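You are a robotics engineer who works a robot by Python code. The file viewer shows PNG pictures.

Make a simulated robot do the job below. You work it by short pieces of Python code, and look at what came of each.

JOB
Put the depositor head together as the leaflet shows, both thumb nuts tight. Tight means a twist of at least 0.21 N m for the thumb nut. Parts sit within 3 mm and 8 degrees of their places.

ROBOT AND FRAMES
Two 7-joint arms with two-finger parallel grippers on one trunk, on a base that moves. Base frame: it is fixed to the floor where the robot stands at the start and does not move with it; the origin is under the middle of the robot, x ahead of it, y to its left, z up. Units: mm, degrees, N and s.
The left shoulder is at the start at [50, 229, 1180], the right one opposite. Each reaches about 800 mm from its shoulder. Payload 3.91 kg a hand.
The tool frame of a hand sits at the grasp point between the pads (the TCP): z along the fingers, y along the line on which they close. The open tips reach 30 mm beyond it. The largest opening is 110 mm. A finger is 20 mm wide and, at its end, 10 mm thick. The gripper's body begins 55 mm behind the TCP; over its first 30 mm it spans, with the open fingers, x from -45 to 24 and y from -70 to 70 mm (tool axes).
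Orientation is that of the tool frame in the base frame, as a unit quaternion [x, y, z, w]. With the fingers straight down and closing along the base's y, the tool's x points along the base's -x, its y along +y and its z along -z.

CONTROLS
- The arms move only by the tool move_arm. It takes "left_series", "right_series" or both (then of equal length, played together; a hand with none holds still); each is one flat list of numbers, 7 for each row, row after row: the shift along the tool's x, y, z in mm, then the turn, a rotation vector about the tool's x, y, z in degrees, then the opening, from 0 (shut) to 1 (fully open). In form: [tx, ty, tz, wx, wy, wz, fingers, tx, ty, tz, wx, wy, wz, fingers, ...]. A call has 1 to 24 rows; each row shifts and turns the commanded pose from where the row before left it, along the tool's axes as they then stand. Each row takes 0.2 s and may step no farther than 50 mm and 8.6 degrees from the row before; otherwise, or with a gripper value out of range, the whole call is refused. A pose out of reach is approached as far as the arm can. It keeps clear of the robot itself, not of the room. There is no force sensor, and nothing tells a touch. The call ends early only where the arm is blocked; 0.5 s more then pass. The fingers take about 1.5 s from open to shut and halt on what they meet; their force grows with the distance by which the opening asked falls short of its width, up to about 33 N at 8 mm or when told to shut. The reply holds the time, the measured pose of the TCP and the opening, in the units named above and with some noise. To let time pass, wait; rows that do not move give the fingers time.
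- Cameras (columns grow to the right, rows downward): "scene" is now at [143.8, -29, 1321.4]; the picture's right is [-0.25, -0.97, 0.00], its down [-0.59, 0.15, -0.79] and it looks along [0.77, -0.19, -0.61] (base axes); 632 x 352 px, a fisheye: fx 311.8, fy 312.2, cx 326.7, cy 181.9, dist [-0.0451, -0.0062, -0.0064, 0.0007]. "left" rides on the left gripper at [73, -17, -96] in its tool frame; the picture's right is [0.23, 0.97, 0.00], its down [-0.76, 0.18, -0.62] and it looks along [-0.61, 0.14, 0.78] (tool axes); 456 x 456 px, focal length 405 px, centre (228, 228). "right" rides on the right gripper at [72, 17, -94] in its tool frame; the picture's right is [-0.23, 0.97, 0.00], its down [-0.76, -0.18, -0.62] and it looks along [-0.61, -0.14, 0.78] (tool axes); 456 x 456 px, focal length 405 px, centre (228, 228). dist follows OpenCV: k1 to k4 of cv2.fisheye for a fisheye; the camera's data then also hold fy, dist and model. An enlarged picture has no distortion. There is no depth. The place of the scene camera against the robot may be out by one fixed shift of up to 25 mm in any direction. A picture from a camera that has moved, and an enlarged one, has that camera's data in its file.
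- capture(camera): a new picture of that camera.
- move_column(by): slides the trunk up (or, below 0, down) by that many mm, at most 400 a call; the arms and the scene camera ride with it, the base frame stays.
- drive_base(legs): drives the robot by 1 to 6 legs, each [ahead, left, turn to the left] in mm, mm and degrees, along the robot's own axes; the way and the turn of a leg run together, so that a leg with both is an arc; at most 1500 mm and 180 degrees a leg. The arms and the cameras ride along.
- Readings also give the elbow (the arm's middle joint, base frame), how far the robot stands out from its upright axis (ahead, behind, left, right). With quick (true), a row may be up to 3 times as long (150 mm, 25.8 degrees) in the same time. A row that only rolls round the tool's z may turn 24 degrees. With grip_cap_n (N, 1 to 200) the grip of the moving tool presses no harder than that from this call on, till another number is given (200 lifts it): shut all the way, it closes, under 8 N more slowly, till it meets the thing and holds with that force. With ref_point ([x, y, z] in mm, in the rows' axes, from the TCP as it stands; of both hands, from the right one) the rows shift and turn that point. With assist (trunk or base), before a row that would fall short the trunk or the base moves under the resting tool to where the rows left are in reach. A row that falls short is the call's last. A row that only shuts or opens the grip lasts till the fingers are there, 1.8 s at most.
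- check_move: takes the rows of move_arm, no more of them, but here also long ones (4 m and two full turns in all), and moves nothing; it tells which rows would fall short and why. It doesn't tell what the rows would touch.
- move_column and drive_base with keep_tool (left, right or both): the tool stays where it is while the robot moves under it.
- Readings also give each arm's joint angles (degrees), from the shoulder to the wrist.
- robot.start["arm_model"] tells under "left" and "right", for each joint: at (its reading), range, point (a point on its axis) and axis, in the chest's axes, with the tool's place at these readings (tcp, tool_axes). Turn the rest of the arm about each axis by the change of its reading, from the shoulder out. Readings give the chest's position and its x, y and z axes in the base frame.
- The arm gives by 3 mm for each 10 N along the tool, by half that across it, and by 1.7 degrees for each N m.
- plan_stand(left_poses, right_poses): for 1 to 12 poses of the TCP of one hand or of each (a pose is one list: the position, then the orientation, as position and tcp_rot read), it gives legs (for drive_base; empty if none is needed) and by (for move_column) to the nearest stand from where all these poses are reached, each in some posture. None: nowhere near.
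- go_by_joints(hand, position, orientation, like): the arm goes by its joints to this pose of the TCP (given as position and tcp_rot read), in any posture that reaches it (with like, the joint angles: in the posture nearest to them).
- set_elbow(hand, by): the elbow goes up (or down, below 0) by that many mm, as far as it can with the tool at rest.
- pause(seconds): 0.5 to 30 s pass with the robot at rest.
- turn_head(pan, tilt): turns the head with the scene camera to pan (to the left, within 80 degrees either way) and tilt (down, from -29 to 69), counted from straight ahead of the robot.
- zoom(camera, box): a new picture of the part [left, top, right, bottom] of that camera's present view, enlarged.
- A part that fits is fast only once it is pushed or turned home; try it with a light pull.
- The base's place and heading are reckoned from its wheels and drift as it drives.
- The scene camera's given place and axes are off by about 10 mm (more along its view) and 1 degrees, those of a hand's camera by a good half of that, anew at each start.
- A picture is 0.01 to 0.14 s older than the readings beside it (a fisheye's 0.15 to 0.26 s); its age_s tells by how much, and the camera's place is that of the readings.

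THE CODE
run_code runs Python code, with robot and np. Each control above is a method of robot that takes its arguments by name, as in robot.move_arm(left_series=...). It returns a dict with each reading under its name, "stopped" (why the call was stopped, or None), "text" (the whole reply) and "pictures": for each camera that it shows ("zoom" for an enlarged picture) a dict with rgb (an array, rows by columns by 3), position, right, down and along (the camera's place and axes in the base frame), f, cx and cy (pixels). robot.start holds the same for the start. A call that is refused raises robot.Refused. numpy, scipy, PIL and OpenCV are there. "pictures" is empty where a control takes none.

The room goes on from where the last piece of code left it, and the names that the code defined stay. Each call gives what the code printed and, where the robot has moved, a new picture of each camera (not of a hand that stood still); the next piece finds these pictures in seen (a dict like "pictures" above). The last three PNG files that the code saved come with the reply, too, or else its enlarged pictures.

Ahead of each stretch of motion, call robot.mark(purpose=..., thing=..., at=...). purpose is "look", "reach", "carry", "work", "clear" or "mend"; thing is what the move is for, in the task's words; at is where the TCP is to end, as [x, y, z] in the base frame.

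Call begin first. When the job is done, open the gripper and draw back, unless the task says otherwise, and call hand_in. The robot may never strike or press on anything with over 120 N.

Request:
begin()

```text
The code runs in /workdir/runs/start0.
time: 0.0
left_position: [310.6, 166.2, 1223.1]
left_tcp_rot: [-0.002, 1.0, -0.001, -0.001]
left_finger_gap: 109.8
left_joint angles: [114.6, 44.5, -69.7, 116.4, -54.9, 113.2, -97.3]
left_elbow: [260.1, 433.7, 1285.0]
right_position: [311.1, -166.8, 1211.3]
right_tcp_rot: [0.0, 1.0, 0.0, 0.001]
right_finger_gap: 110.0
right_joint angles: [108.7, 43.8, -64.6, 118.1, -57.2, 115.2, -94.9]
right_elbow: [268.8, -429.6, 1265.7]
trunk travel left (down, up): [-400.0, 103.0]
robot x, y, heading: [0.4, -2.6, 0.1]
stands out: [356.0, 295.0, 500.0, 499.0]
chest position: [0.4, 0.2, 1181.1]
chest axes: [[1.0, 0.0, 0.0], [0.0, 1.0, 0.0], [0.0, 0.0, 1.0]]
head pan, tilt: [-14.2, 37.8]
at 0 s; pictures: scene, right, left
```

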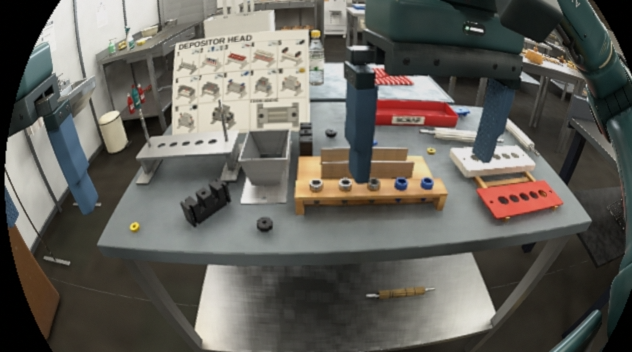

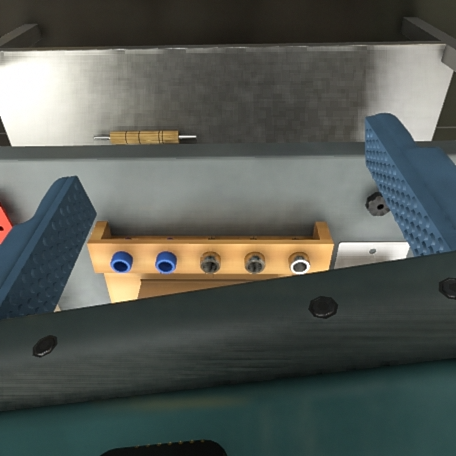

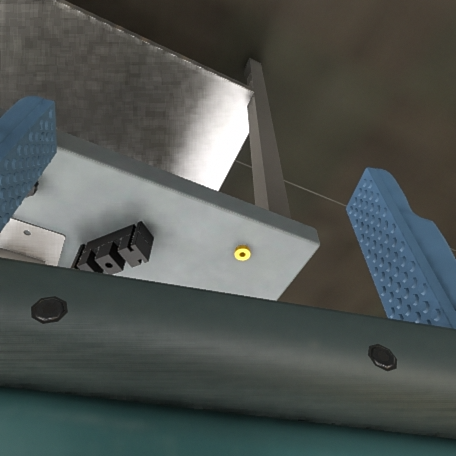

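```python
from PIL import Image
import cv2
def sv(p,name,scale=1):
    im=Image.fromarray(p['rgb'].astype(np.uint8))
    if scale!=1: im=im.resize((int(im.width*scale),int(im.height*scale)),Image.LANCZOS)
    im.save(name)
r=robot.zoom(camera='scene',box=[165,25,315,135])
print(r['text'])
p=r['pictures']['zoom']; print(p['rgb'].shape,{k:v for k,v in p.items() if k!='rgb'})
sv(p,'z1.png',2)
print(robot.start.keys())
print(robot.start['arm_model'])
```

```text
3.26 times; it has an f, cx and cy of its own
(632, 632, 3) {'position': array([ 143.8,  -29. , 1321.4]), 'right': array([-0.2461, -0.9693,  0.    ]), 'down': array([-0.5939,  0.1508, -0.7903]), 'along': array([ 0.766 , -0.1945, -0.6128]), 'f': 1016.5, 'cx': 670.3, 'cy': 717.9, 'age_s': 0.2}
dict_keys(['stopped', 'text', 'time', 'left_position', 'left_tcp_rot', 'left_finger_gap', 'left_joint angles', 'left_elbow', 'right_position', 'right_tcp_rot', 'right_finger_gap', 'right_joint angles', 'right_elbow', 'trunk travel left (down, up)', 'robot x, y, heading', 'stands out', 'chest position', 'chest axes', 'head pan, tilt', 'pictures', 'arm_model'])
{'left': {'at': [114.6, 44.53, -69.7, 116.38, -54.92, 113.23, -97.3], 'range': [[-66.0, 170.0], [-23.0, 147.0], [-147.0, 147.0], [2.0, 144.0], [-164.0, 164.0], [-115.0, 115.0], [-172.0, 172.0]], 'point': [[50.0, 164.6, 0.0], [50.0, 229.0, 0.0], [110.3, 294.2, 27.6], [260.0, 433.0, 103.8], [287.0, 352.2, 152.4], [311.1, 166.5, 233.1], [311.2, 166.4, 178.1]], 'axis': [[0.0, -1.0, 0.0], [-0.4163, 0.0, 0.9092], [-0.6481, -0.7013, -0.2968], [0.6117, -0.2473, -0.7514], [-0.1183, 0.9106, -0.396], [0.9917, 0.1289, 0.0001], [-0.0003, 0.0017, 1.0]], 'slides': [False, False, False, False, False, False, False], 'tcp': [311.2, 166.2, 43.1], 'tool_axes': [[-1.0, -0.0018, -0.0003], [-0.0018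, 1.0, -0.0017], [0.0003, -0.0017, -1.0]]}, 'right': {'at': [108.72, 43.75, -64.65, 118.1, -57.2, 115.16, -94.94], 'range': [[-66.0, 170.0], [-23.0, 147.0], [-147.0, 147.0], [2.0, 144.0], [-164.0, 164.0], [-115.0, 115.0], [-172.0, 172.0]], 'point': [[50.0, -164.6, 0.0], [50.0, -229.0, 0.0], [113.6, -293.3, 21.6], [271.2, -430.3, 84.0], [295.1, -349.8, 134.6], [311.1, -165.9, 221.4], [311.1, -165.9, 166.4]], 'axis': [[0.0, -1.0, 0.0], [0.321, 0.0, -0.9471], [0.6841, -0.6916, 0.2319], [-0.5705, -0.3093, 0.7608], [0.0786, 0.9016, 0.4254], [-0.9962, 0.0867, 0.0002], [-0.0001, 0.0003, -1.0]], 'slides': [False, False, False, False, False, False, False], 'tcp': [311.1, -165.8, 31.4], 'tool_axes': [[-1.0, 0.0006, 0.0001], [0.0006, 1.0, 0.0003], [-0.0001, 0.0003, -1.0]]}}
at 0 s; pictures: z1.png
```

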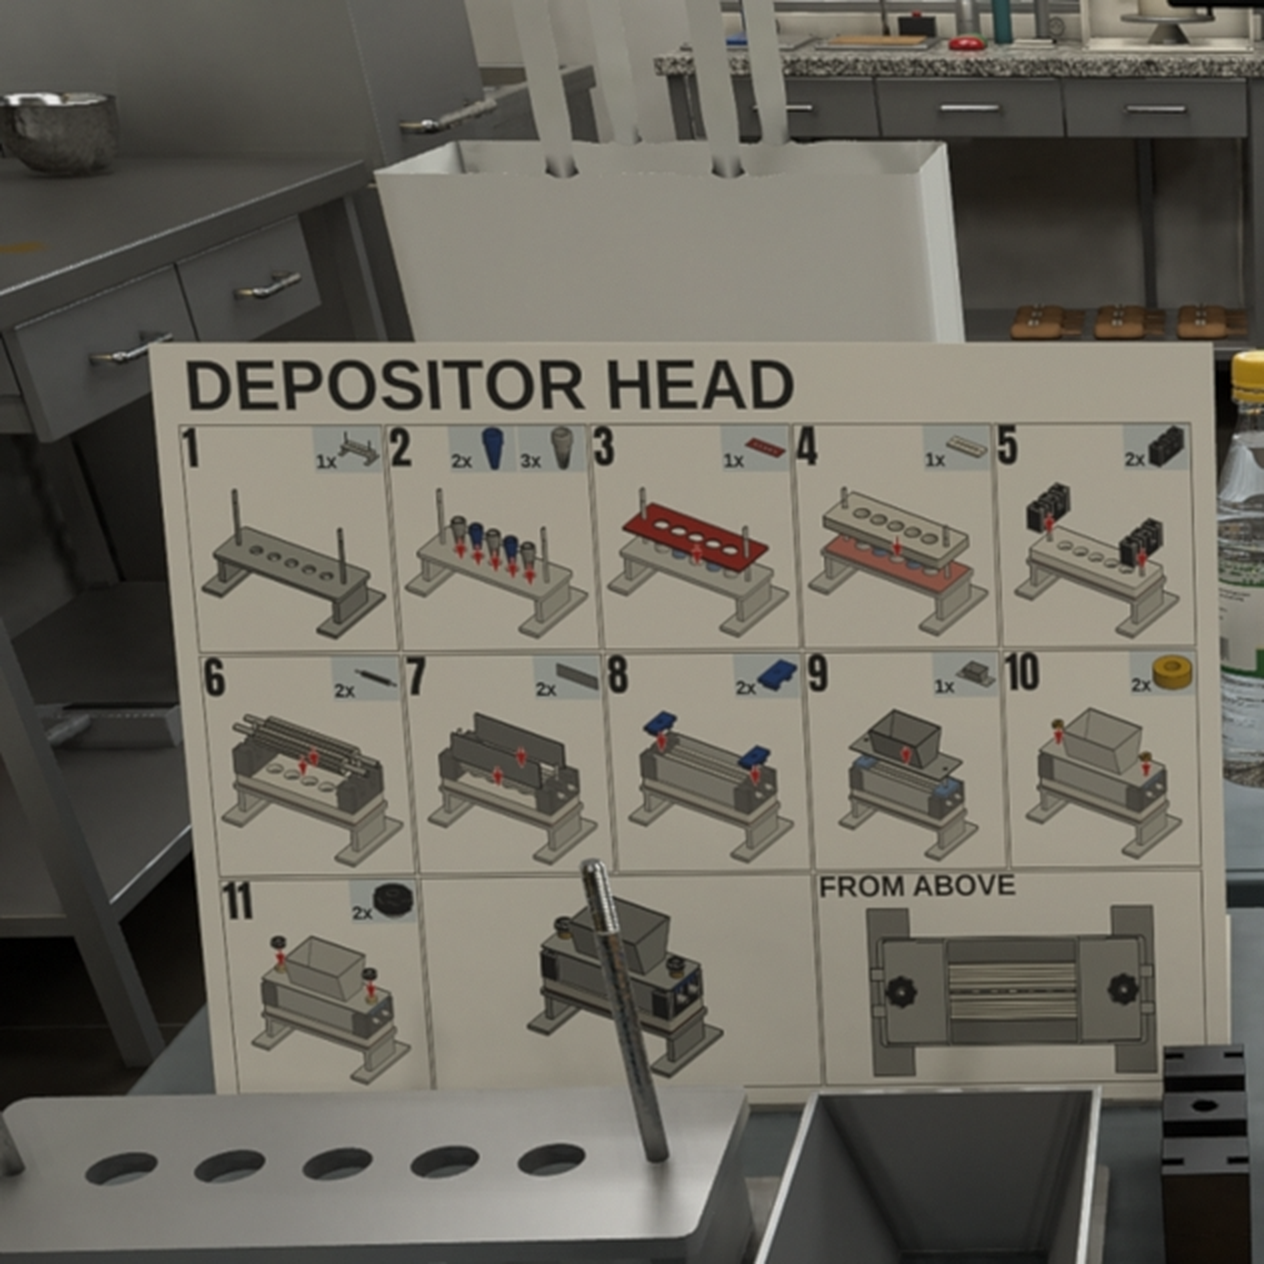

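```python
def zm(box,name,cam='scene',scale=2):
    r=robot.zoom(camera=cam,box=box)
    p=r['pictures']['zoom']
    sv(p,name,scale); print(r['text'])
    return p
zm([170,45,245,110],'z1.png');zm([235,45,310,110],'z2.png');zm([170,80,245,140],'z3.png')
```

```text
6.00 times; it has an f, cx and cy of its own
7.35 times; it has an f, cx and cy of its own
6.43 times; it has an f, cx and cy of its own
at 0 s; pictures: z1.png, z2.png, z3.png
```

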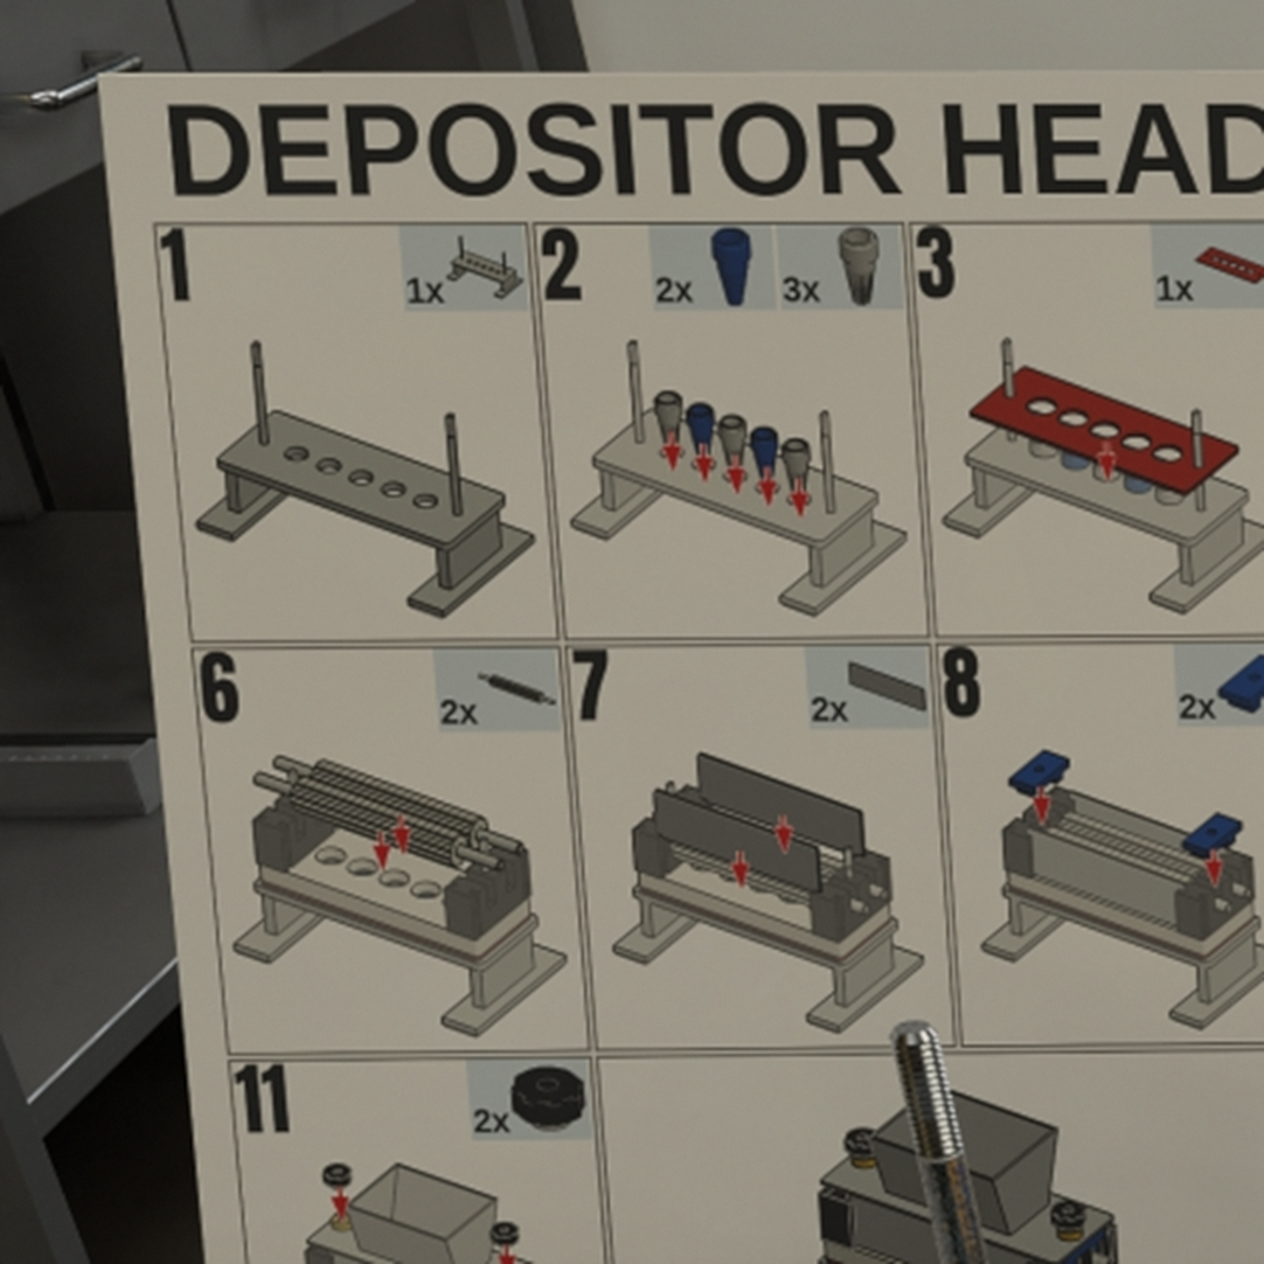

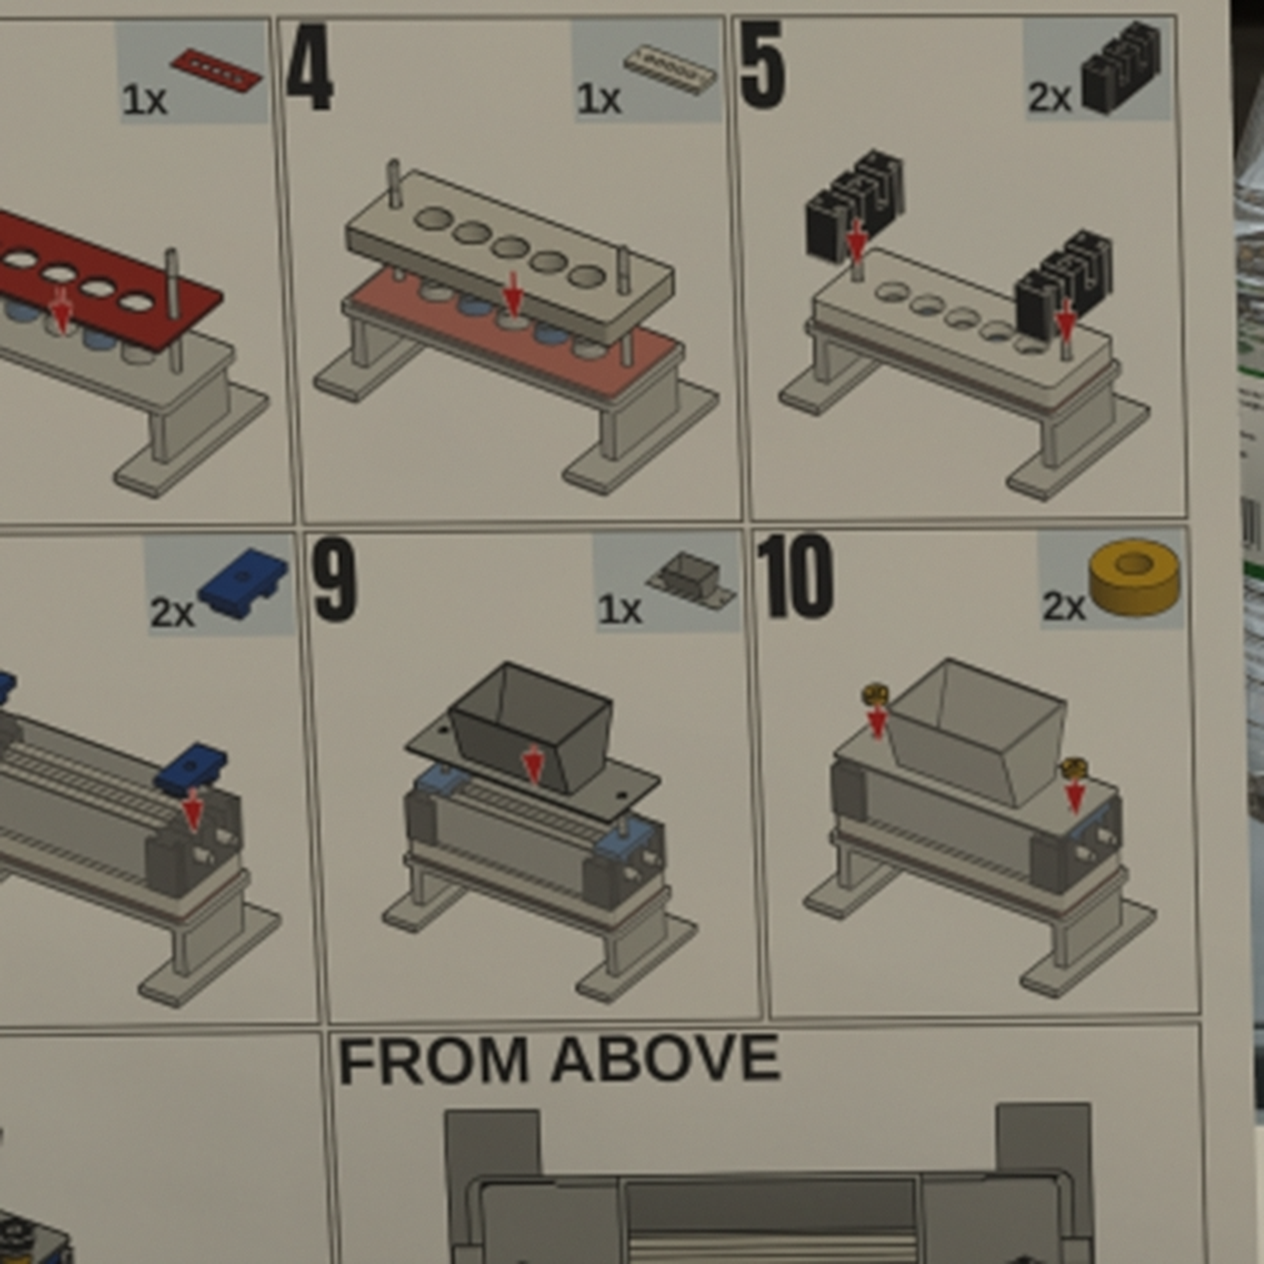

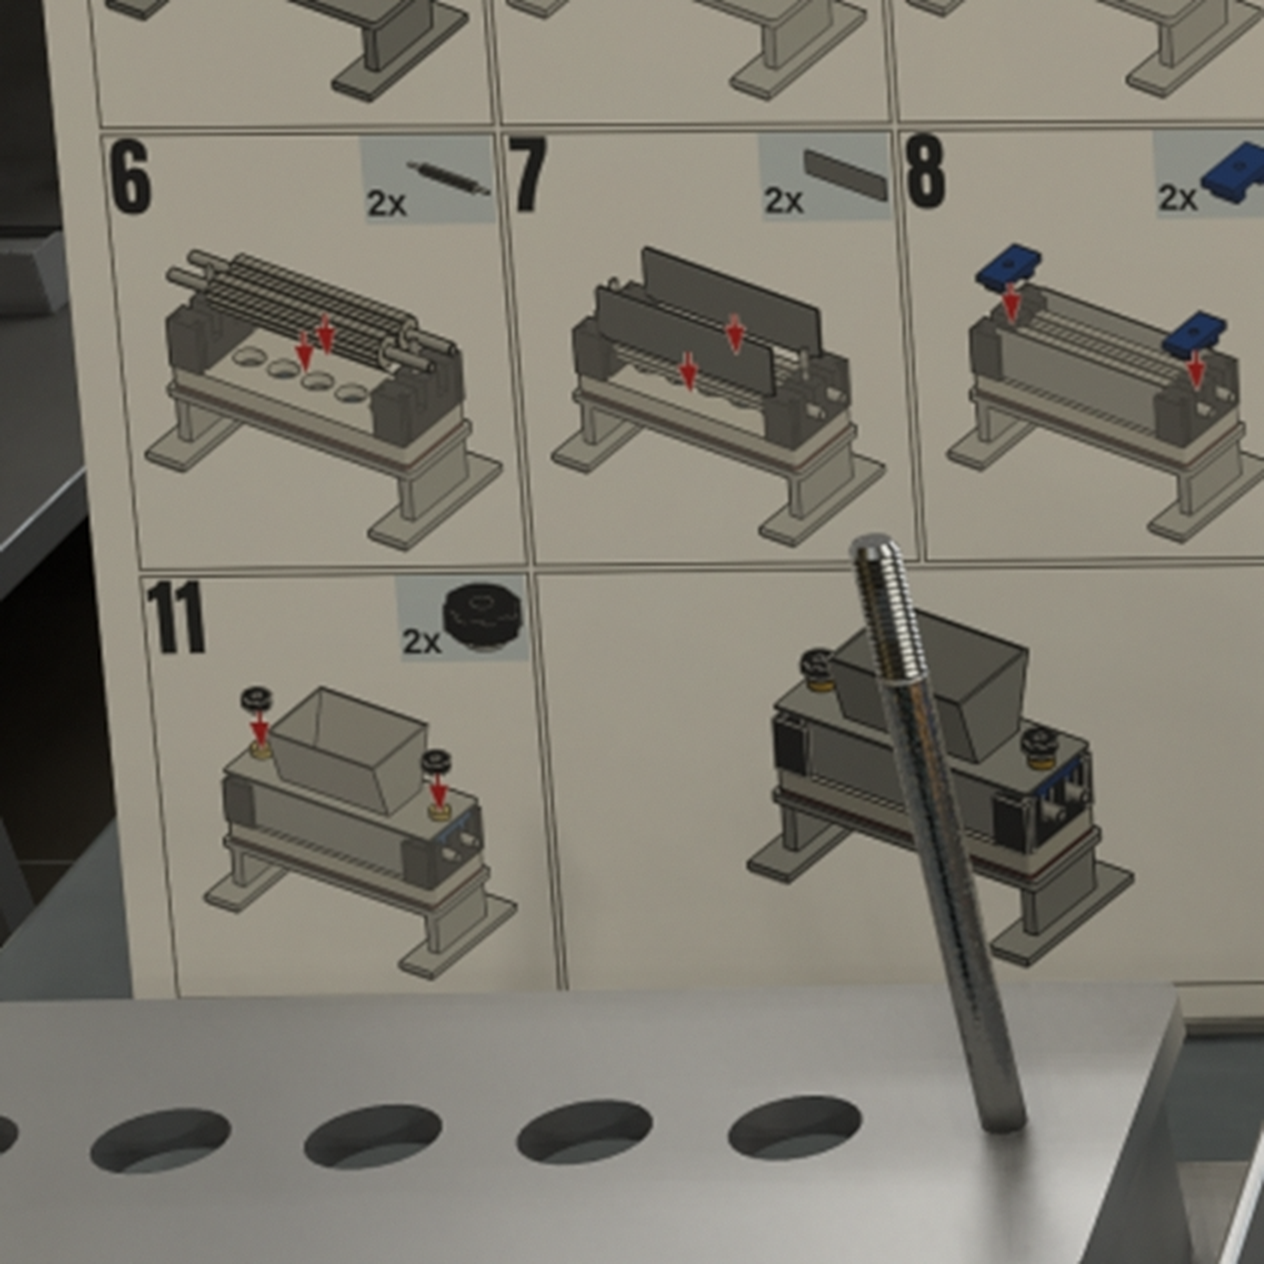

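```python
zm([100,90,300,260],'z1.png');zm([280,90,460,250],'z2.png');zm([410,90,600,250],'z3.png')
```

```text
2.27 times; it has an f, cx and cy of its own
3.20 times; it has an f, cx and cy of its own
1.79 times; it has an f, cx and cy of its own
at 0 s; pictures: z1.png, z2.png, z3.png
```

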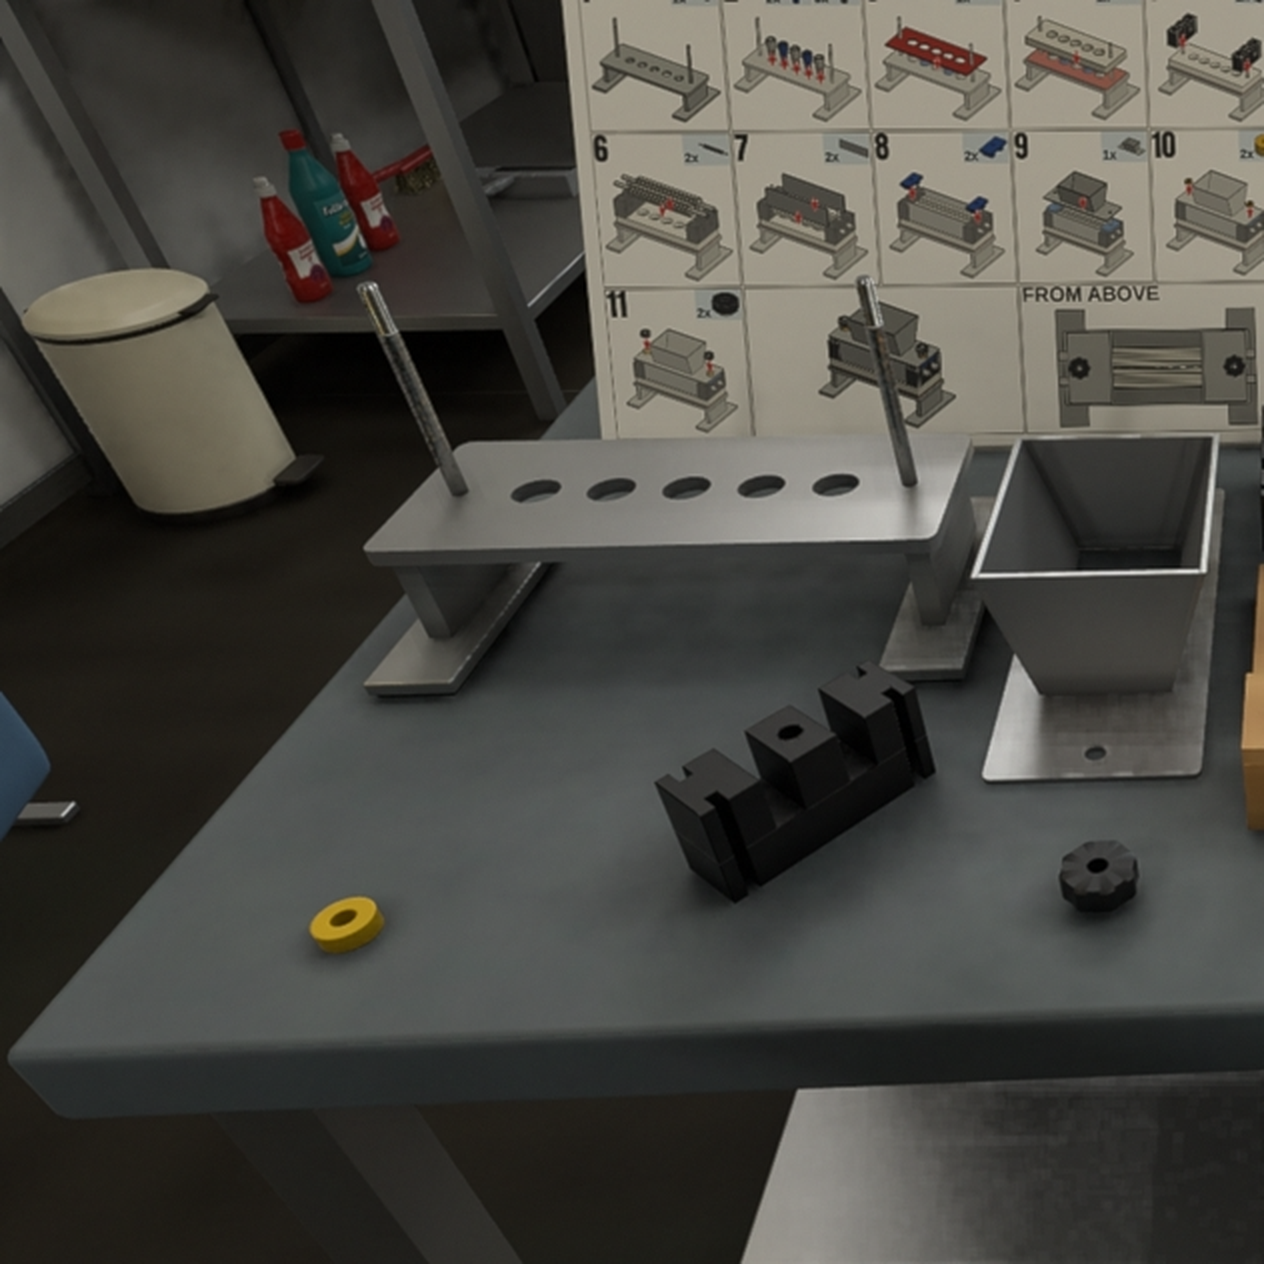

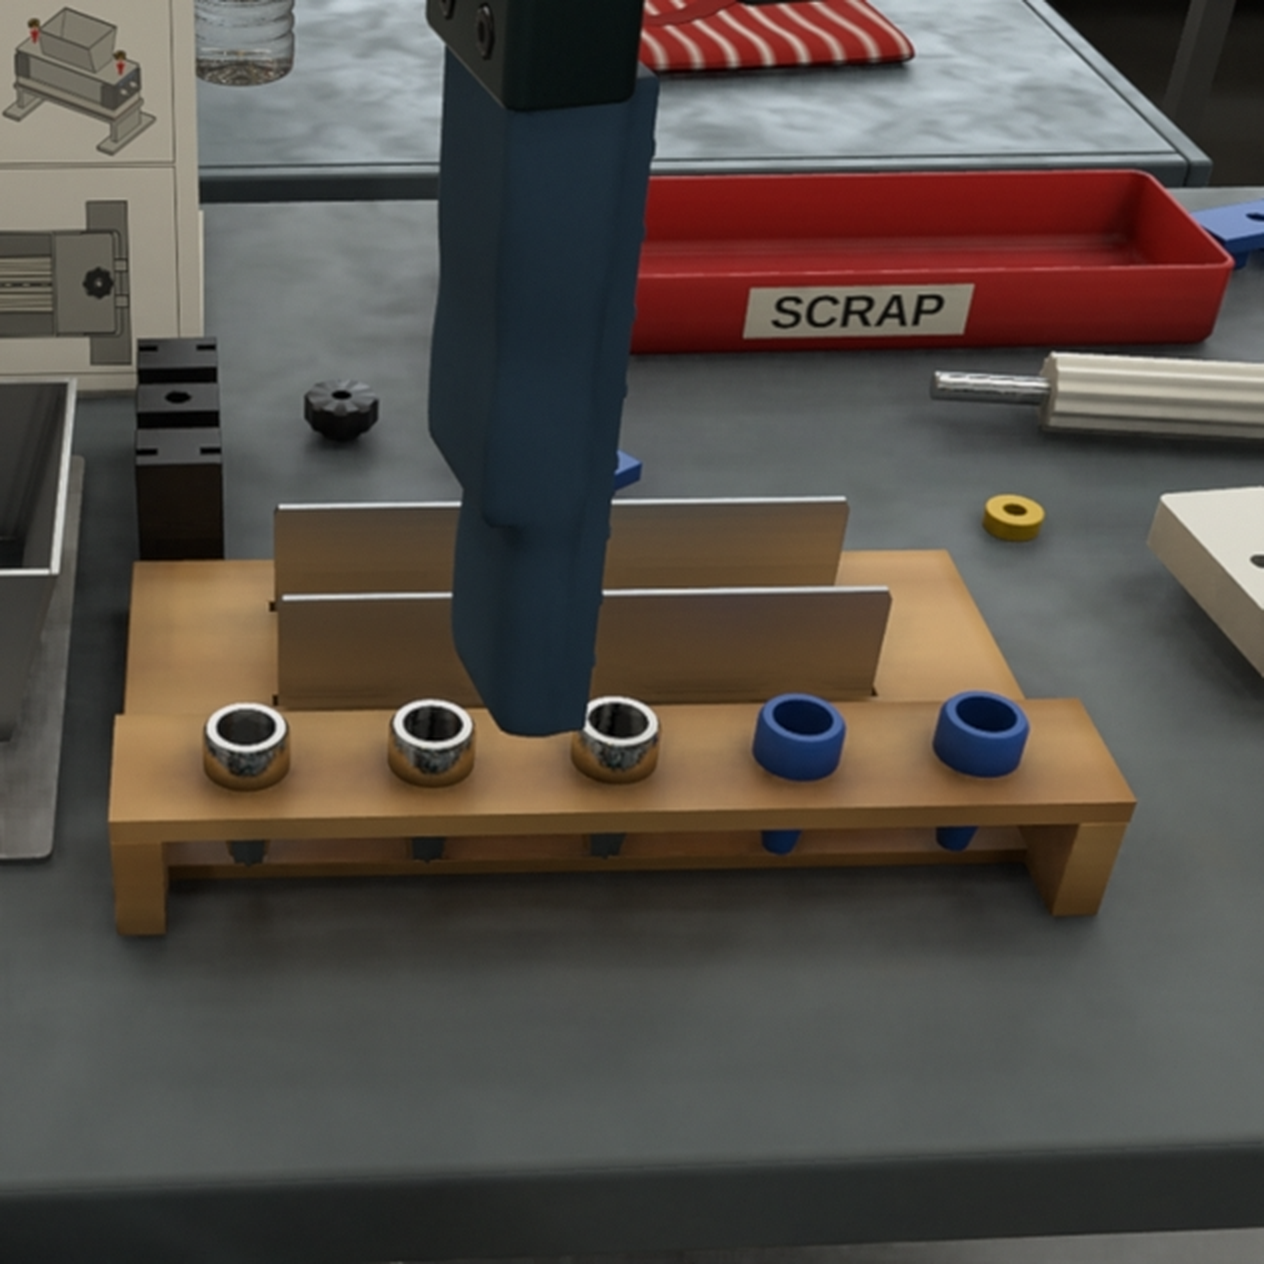

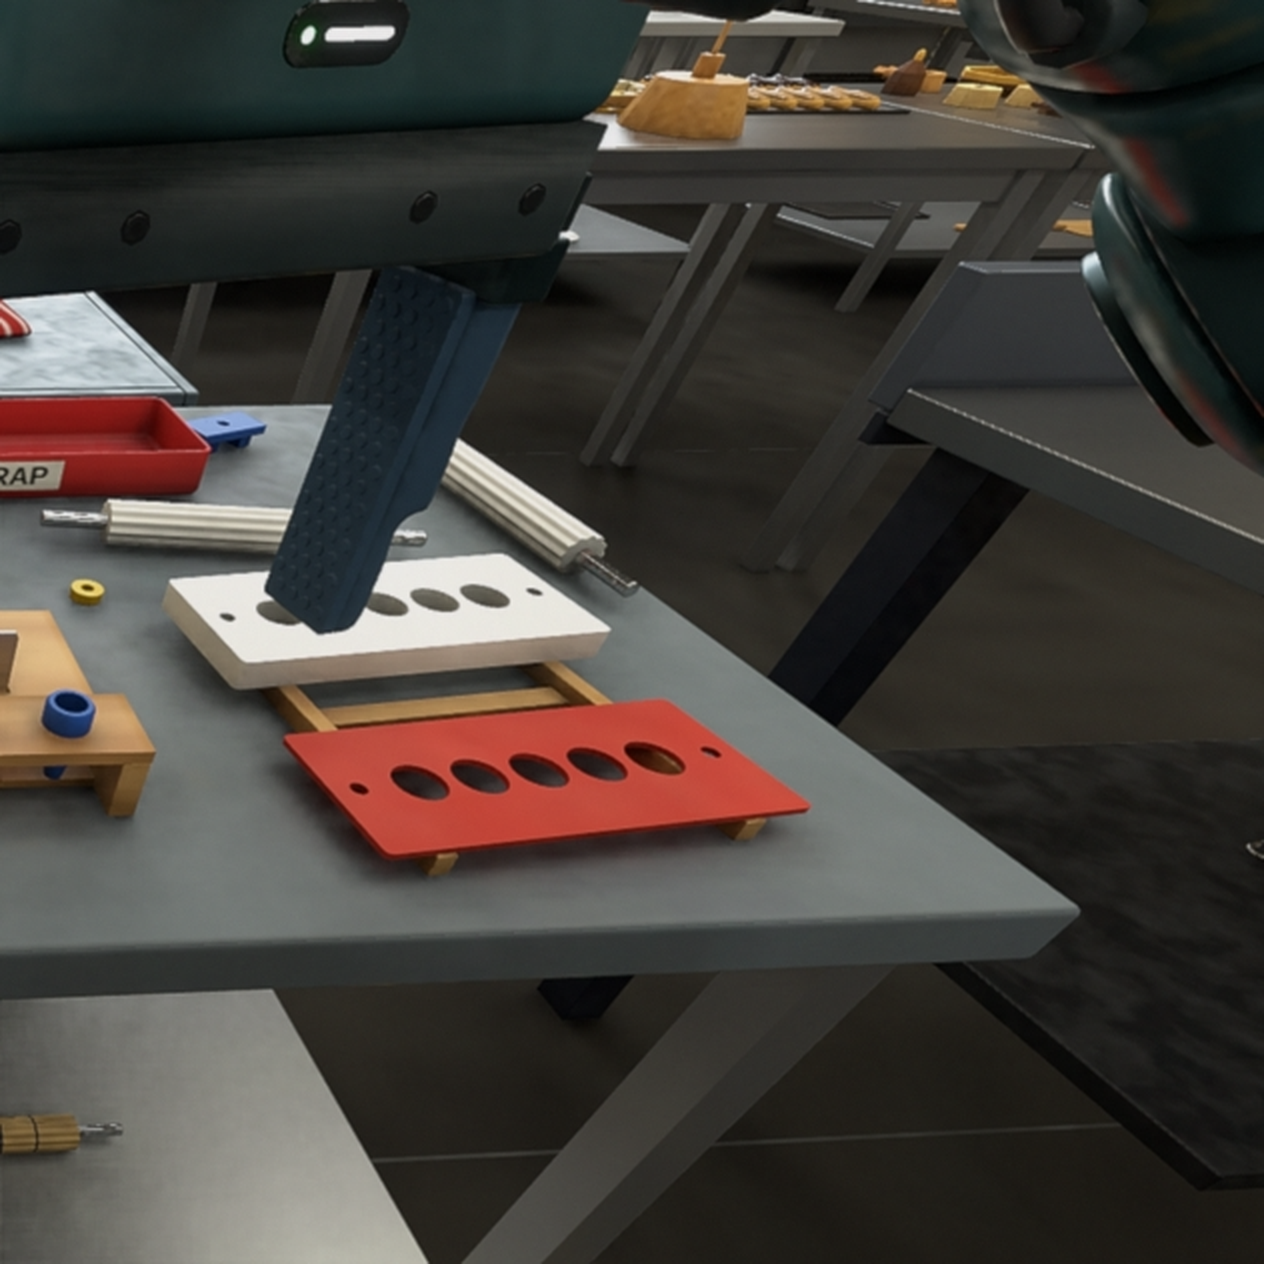

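```python
from scipy.spatial.transform import Rotation as Rot
np.set_printoptions(precision=2,suppress=True,linewidth=160)
S0=robot.start
for k,p in S0['pictures'].items(): print(k,{a:b for a,b in p.items() if a!='rgb'})
pl=zm([0,100,330,330],'z1.png',cam='left'); pr=zm([70,130,420,330],'z2.png',cam='right')
print({a:b for a,b in pl.items() if a!='rgb'})
print({a:b for a,b in pr.items() if a!='rgb'})
zm([340,260,460,330],'z3.png')
```

```text
scene {'position': array([ 143.8,  -29. , 1321.4]), 'right': array([-0.25, -0.97,  0.  ]), 'down': array([-0.59,  0.15, -0.79]), 'along': array([ 0.77, -0.19, -0.61]), 'f': 311.8, 'cx': 326.7, 'cy': 181.9, 'fy': 312.2, 'dist': array([-0.05, -0.01, -0.01,  0.  ]), 'model': 'fisheye', 'age_s': 0.2}
right {'position': array([ 240.1, -148.7, 1305.2]), 'right': array([ 0.23,  0.97, -0.  ]), 'down': array([ 0.76, -0.18,  0.62]), 'along': array([ 0.61, -0.14, -0.78]), 'f': 404.7, 'cx': 228.0, 'cy': 228.0, 'age_s': 0.026}
left {'position': array([ 238.6,  149.7, 1318.3]), 'right': array([-0.23,  0.97, -0.  ]), 'down': array([0.76, 0.18, 0.62]), 'along': array([ 0.61,  0.14, -0.78]), 'f': 404.7, 'cx': 228.0, 'cy': 228.0, 'age_s': 0.043}
1.38 times; it has an f, cx and cy of its own
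1.30 times; it has an f, cx and cy of its own
{'position': array([ 238.6,  149.7, 1318.3]), 'right': array([-0.23,  0.97, -0.  ]), 'down': array([0.76, 0.18, 0.62]), 'along': array([ 0.61,  0.14, -0.78]), 'f': 559.2, 'cx': 315.1, 'cy': 246.0, 'age_s': 0.043}
{'position': array([ 240.1, -148.7, 1305.2]), 'right': array([ 0.23,  0.97, -0.  ]), 'down': array([ 0.76, -0.18,  0.62]), 'along': array([ 0.61, -0.14, -0.78]), 'f': 527.3, 'cx': 205.9, 'cy': 225.4, 'age_s': 0.026}
4.33 times; it has an f, cx and cy of its own
at 0 s; pictures: z1.png, z2.png, z3.png
```

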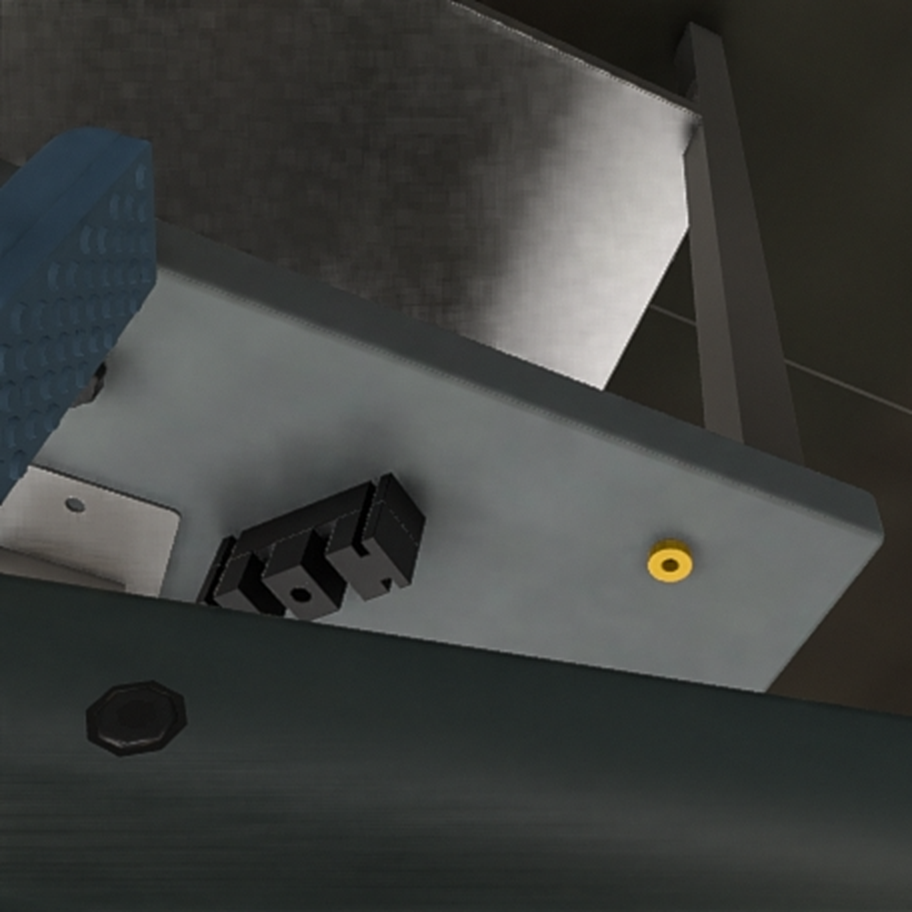

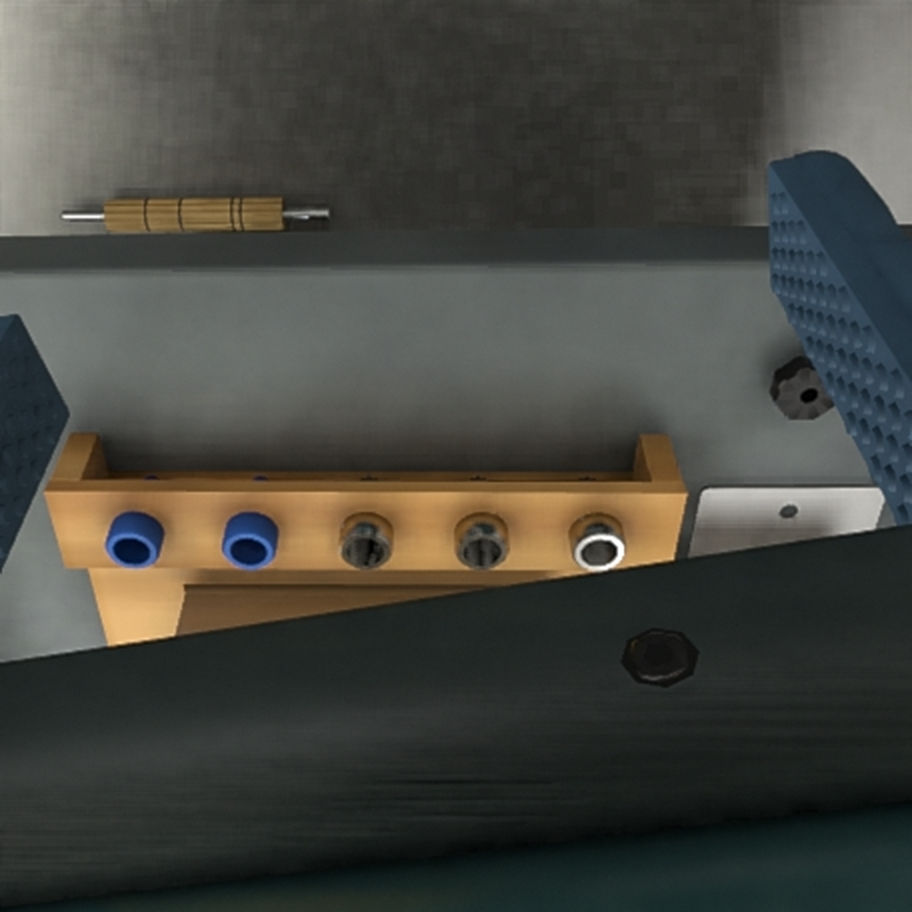

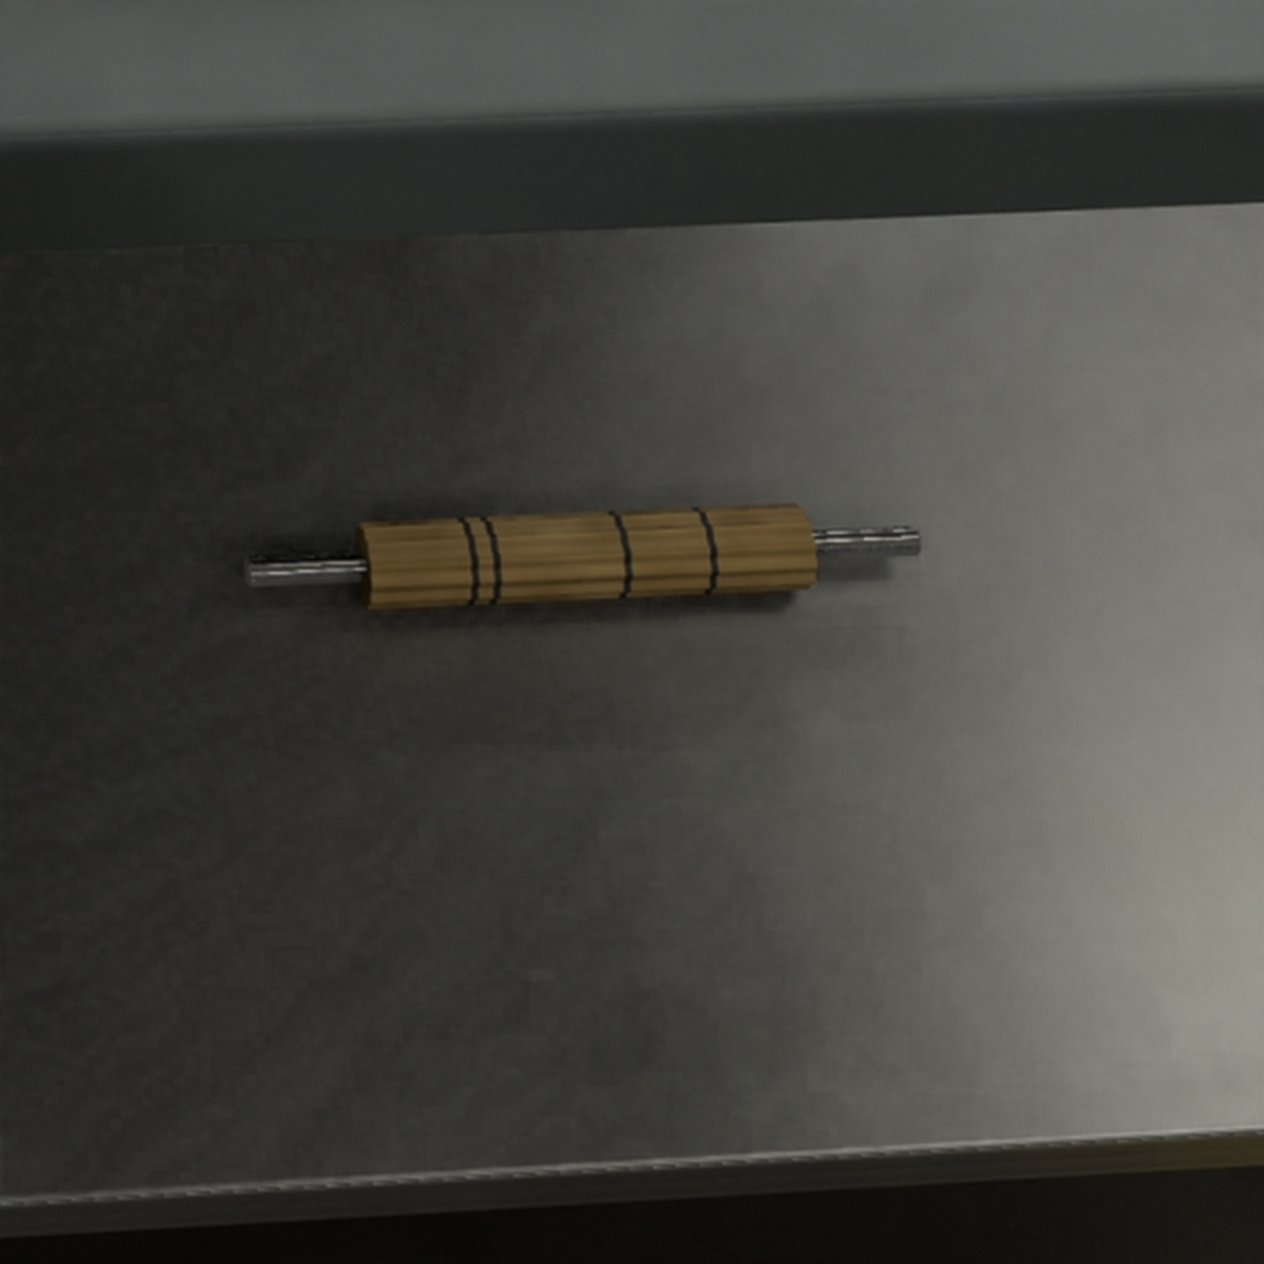

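```python
def axes(p):
    M=np.array([p['right'],p['down'],p['along']],float).T
    U,_,Vt=np.linalg.svd(M); return U@Vt
def ray_c(p,u,v):
    if p.get('model')=='fisheye':
        K=np.array([[p['f'],0,p['cx']],[0,p['fy'],p['cy']],[0,0,1.]])
        x=cv2.fisheye.undistortPoints(np.array([[[u,v]]],float),K,np.array(p['dist'],float))[0,0]
        d=np.array([x[0],x[1],1.])
    else: d=np.array([(u-p['cx'])/p['f'],(v-p['cy'])/p['f'],1.])
    return d/np.linalg.norm(d)
def ray(p,u,v): return np.array(p['position'],float),axes(p)@ray_c(p,u,v)
def onz(p,u,v,z):
    o,d=ray(p,u,v); return o+d*(z-o[2])/d[2]
def tri(rs):
    A=np.zeros((3,3));b=np.zeros(3)
    for o,d in rs:
        M=np.eye(3)-np.outer(d,d);A+=M;b+=M@o
    X=np.linalg.solve(A,b)
    return X,[round(float(np.linalg.norm(np.cross(X-o,d))),1) for o,d in rs]
def proj(p,X):
    X=np.atleast_2d(X); c=(X-np.array(p['position']))@axes(p)
    if p.get('model')=='fisheye':
        K=np.array([[p['f'],0,p['cx']],[0,p['fy'],p['cy']],[0,0,1.]])
        return cv2.fisheye.distortPoints((c[:,:2]/c[:,2:]).reshape(-1,1,2),K,np.array(p['dist'],float)).reshape(-1,2)
    return c[:,:2]/c[:,2:]*p['f']+[p['cx'],p['cy']]
sa=zm([100,90,300,260],'a.png');sb=zm([280,90,460,250],'a.png');sc=zm([410,90,600,250],'a.png')
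print('spacer',tri([ray(sa,344/2,917/2),ray(pl,670/2,565/2)]))
print('blockhole',tri([ray(sa,791/2,732/2),ray(pl,301/2,595/2)]))
print('hopperhole',tri([ray(sa,1095/2,752/2),ray(pl,75/2,505/2),ray(pr,789/2,511/2)]))
print('hopperhole LR',tri([ray(pl,75/2,505/2),ray(pr,789/2,511/2)]))
print('nut',tri([ray(sa,1098/2,865/2),ray(pr,809/2,396/2)]))
print('noz1',tri([ray(sb,246/2,724/2),ray(pr,599/2,551/2)]))
print('noz5',tri([ray(sb,982/2,711/2),ray(pr,132/2,548/2)]))
print('corner',tri([ray(sa,10/2,1052/2),ray(pl,882/2,538/2)]))
import os; os.remove('a.png')
```

```text
2.27 times; it has an f, cx and cy of its own
3.20 times; it has an f, cx and cy of its own
1.79 times; it has an f, cx and cy of its own
spacer (array([563.52, 242.31, 948.84]), [2.1, 2.1])
blockhole (array([591.63,  87.76, 977.87]), [2.7, 2.7])
hopperhole (array([638.85, -32.84, 900.11]), [13.4, 5.5, 9.5])
hopperhole LR (array([645.41, -39.81, 888.46]), [1.6, 1.6])
nut (array([593.7 , -19.52, 874.07]), [8.1, 8.1])
noz1 (array([ 623.79, -136.34,  930.15]), [9.5, 9.5])
noz5 (array([ 536.5 , -338.79,  965.42]), [9.3, 9.3])
corner (array([527.52, 329.07, 947.32]), [1.9, 1.9])
at 0 s; pictures: 012_zoom.png, 013_zoom.png, 014_zoom.png
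```

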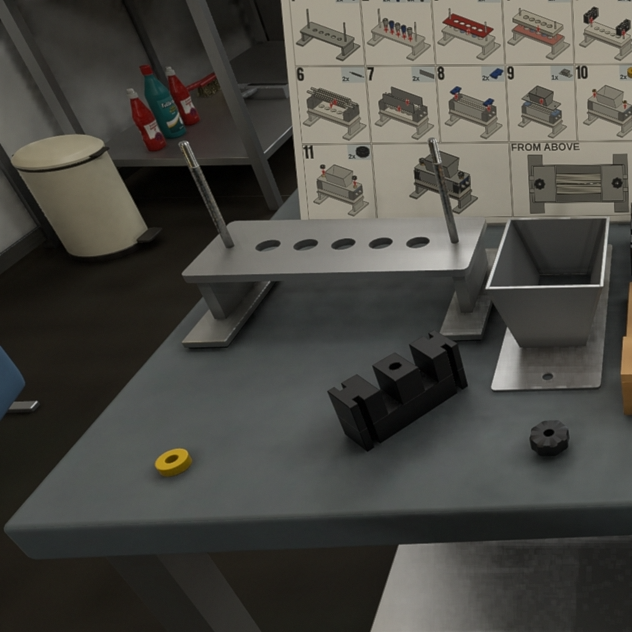

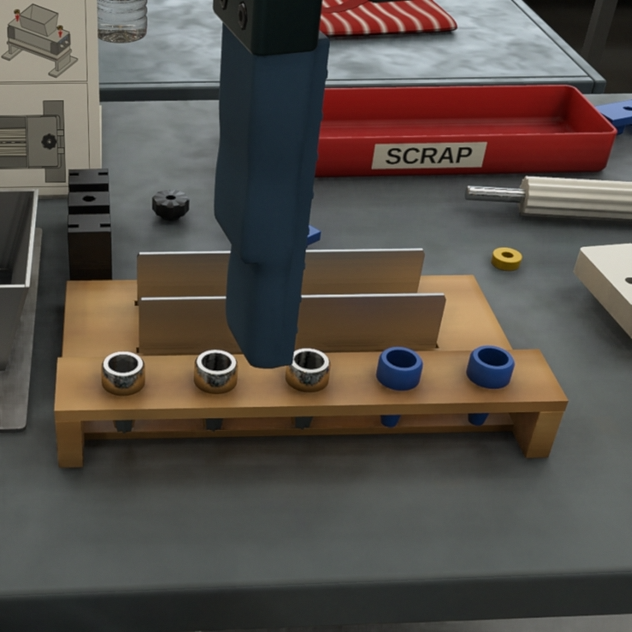

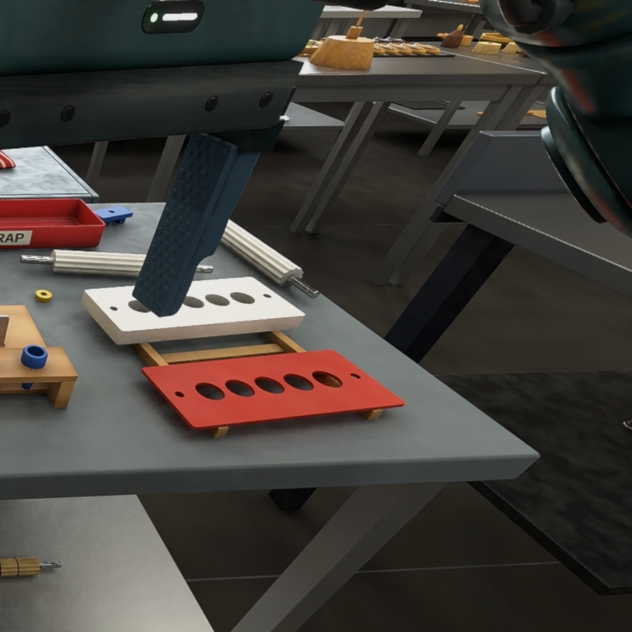

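```python
ZT=888
def L(n,p,u,v,h=0):
    X=onz(p,u/2,v/2,ZT+h); print(n,X); return X
c1=L('tableFL',sa,10,1052); c2=L('tableFR',sc,1078,908)
print('ang',np.degrees(np.arctan2(*(c1-c2)[[0,1]])),np.linalg.norm(c1-c2))
L('tableFL left cam',pl,882,538)
L('edge r cam',pr,10,272);L('edge r cam',pr,760,264)
e=(c1-c2)/np.linalg.norm(c1-c2); n=np.array([e[1],-e[0],0]); mid=(c1+c2)/2
print('dist of edge',mid@n, 'lateral mid',mid@e)
def T(nm,p,u,v,h=0):
    X=onz(p,u/2,v/2,ZT+h); print(nm,X,' table frame (in, left)',round((X-mid)@n),round((X-mid)@e))
T('spacerL',sa,344,917,8);T('block1',sa,791,732,45);T('nut1',sa,1098,865,16);T('hopperhole',sa,1095,752,2)
T('footL',sa,365,692,0);T('footR',sa,965,678,0);T('studL base',sa,459,492,60);T('studR base',sa,908,484,60)
T('noz1',sb,246,724,55);T('noz5',sb,982,711,55);T('block2',sb,177,397,45);T('nut2',sb,341,395,16);T('cap1',sb,620,460,12);T('spacer2',sb,1014,510,8)
T('plateA L',sb,283,598,50);T('plateA R',sb,889,591,50);T('plateB L',sb,277,507,50);T('plateB R',sb,846,499,50)
T('gasket hL',sc,359,788,20);T('gasket hR',sc,711,752,20);T('white hL',sc,227,617,35);T('white hR',sc,535,592,35)
T('roller1 L',sc,42,518,14);T('roller1 R',sc,424,538,14);T('roller2 near',sc,632,588,14);T('cap2',sc,224,423,12)
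T('back edge',sc,300,405,0);T('leaflet',sb,190,395,0)
```

```text
tableFL [591.02 385.75 888.  ]
tableFR [ 346.89 -813.98  888.  ]
ang 11.501799603284228 1224.3157897632882
tableFL left cam [571.3  358.28 888.  ]
edge r cam [ 423.19 -375.66  888.  ]
edge r cam [495.22 -50.29 888.  ]
dist of edge 502.2340997075005 lateral mid -116.30803195411696
spacerL [626.23 280.76 896.  ]  table frame (in, left) 55 516
block1 [654.87 102.66 933.  ]  table frame (in, left) 119 347
nut1 [572.79 -16.08 904.  ]  table frame (in, left) 62 215
hopperhole [661.44 -20.94 890.  ]  table frame (in, left) 150 228
footL [797.92 323.62 888.  ]  table frame (in, left) 215 593
footR [736.74  36.94 888.  ]  table frame (in, left) 212 299
studL base [880.26 278.6  948.  ]  table frame (in, left) 305 565
studR base [831.58  53.55 948.  ]  table frame (in, left) 302 335
noz1 [ 620.32 -129.18  943.  ]  table frame (in, left) 131 113
noz5 [ 570.26 -353.17  943.  ]  table frame (in, left) 127 -116
block2 [ 848.91 -152.3   933.  ]  table frame (in, left) 360 136
nut2 [ 885.82 -230.73  904.  ]  table frame (in, left) 412 67
cap1 [ 810.46 -330.58  900.  ]  table frame (in, left) 358 -46
spacer2 [ 740.46 -473.09  896.  ]  table frame (in, left) 318 -200
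plateA L [ 691.82 -158.22  938.  ]  table frame (in, left) 207 99
plateA R [ 644.82 -360.6   938.  ]  table frame (in, left) 202 -108
plateB L [ 749.52 -169.93  938.  ]  table frame (in, left) 266 99
plateB R [ 703.58 -373.47  938.  ]  table frame (in, left) 262 -109
gasket hL [ 498.82 -498.31  908.  ]  table frame (in, left) 86 -273
gasket hR [ 475.43 -715.37  908.  ]  table frame (in, left) 106 -490
white hL [ 647.97 -514.49  923.  ]  table frame (in, left) 235 -259
white hR [ 623.9  -732.96  923.  ]  table frame (in, left) 255 -478
roller1 L [ 833.43 -486.13  902.  ]  table frame (in, left) 411 -194
roller1 R [ 733.33 -751.82  902.  ]  table frame (in, left) 366 -474
roller2 near [ 636.68 -841.05  902.  ]  table frame (in, left) 289 -581
cap2 [ 960.04 -737.12  900.  ]  table frame (in, left) 586 -415
back edge [1002.21 -854.43  888.  ]  table frame (in, left) 650 -521
leaflet [ 930.99 -172.61  888.  ]  table frame (in, left) 444 133
at 0 s; pictures: none, as the robot has not moved
```

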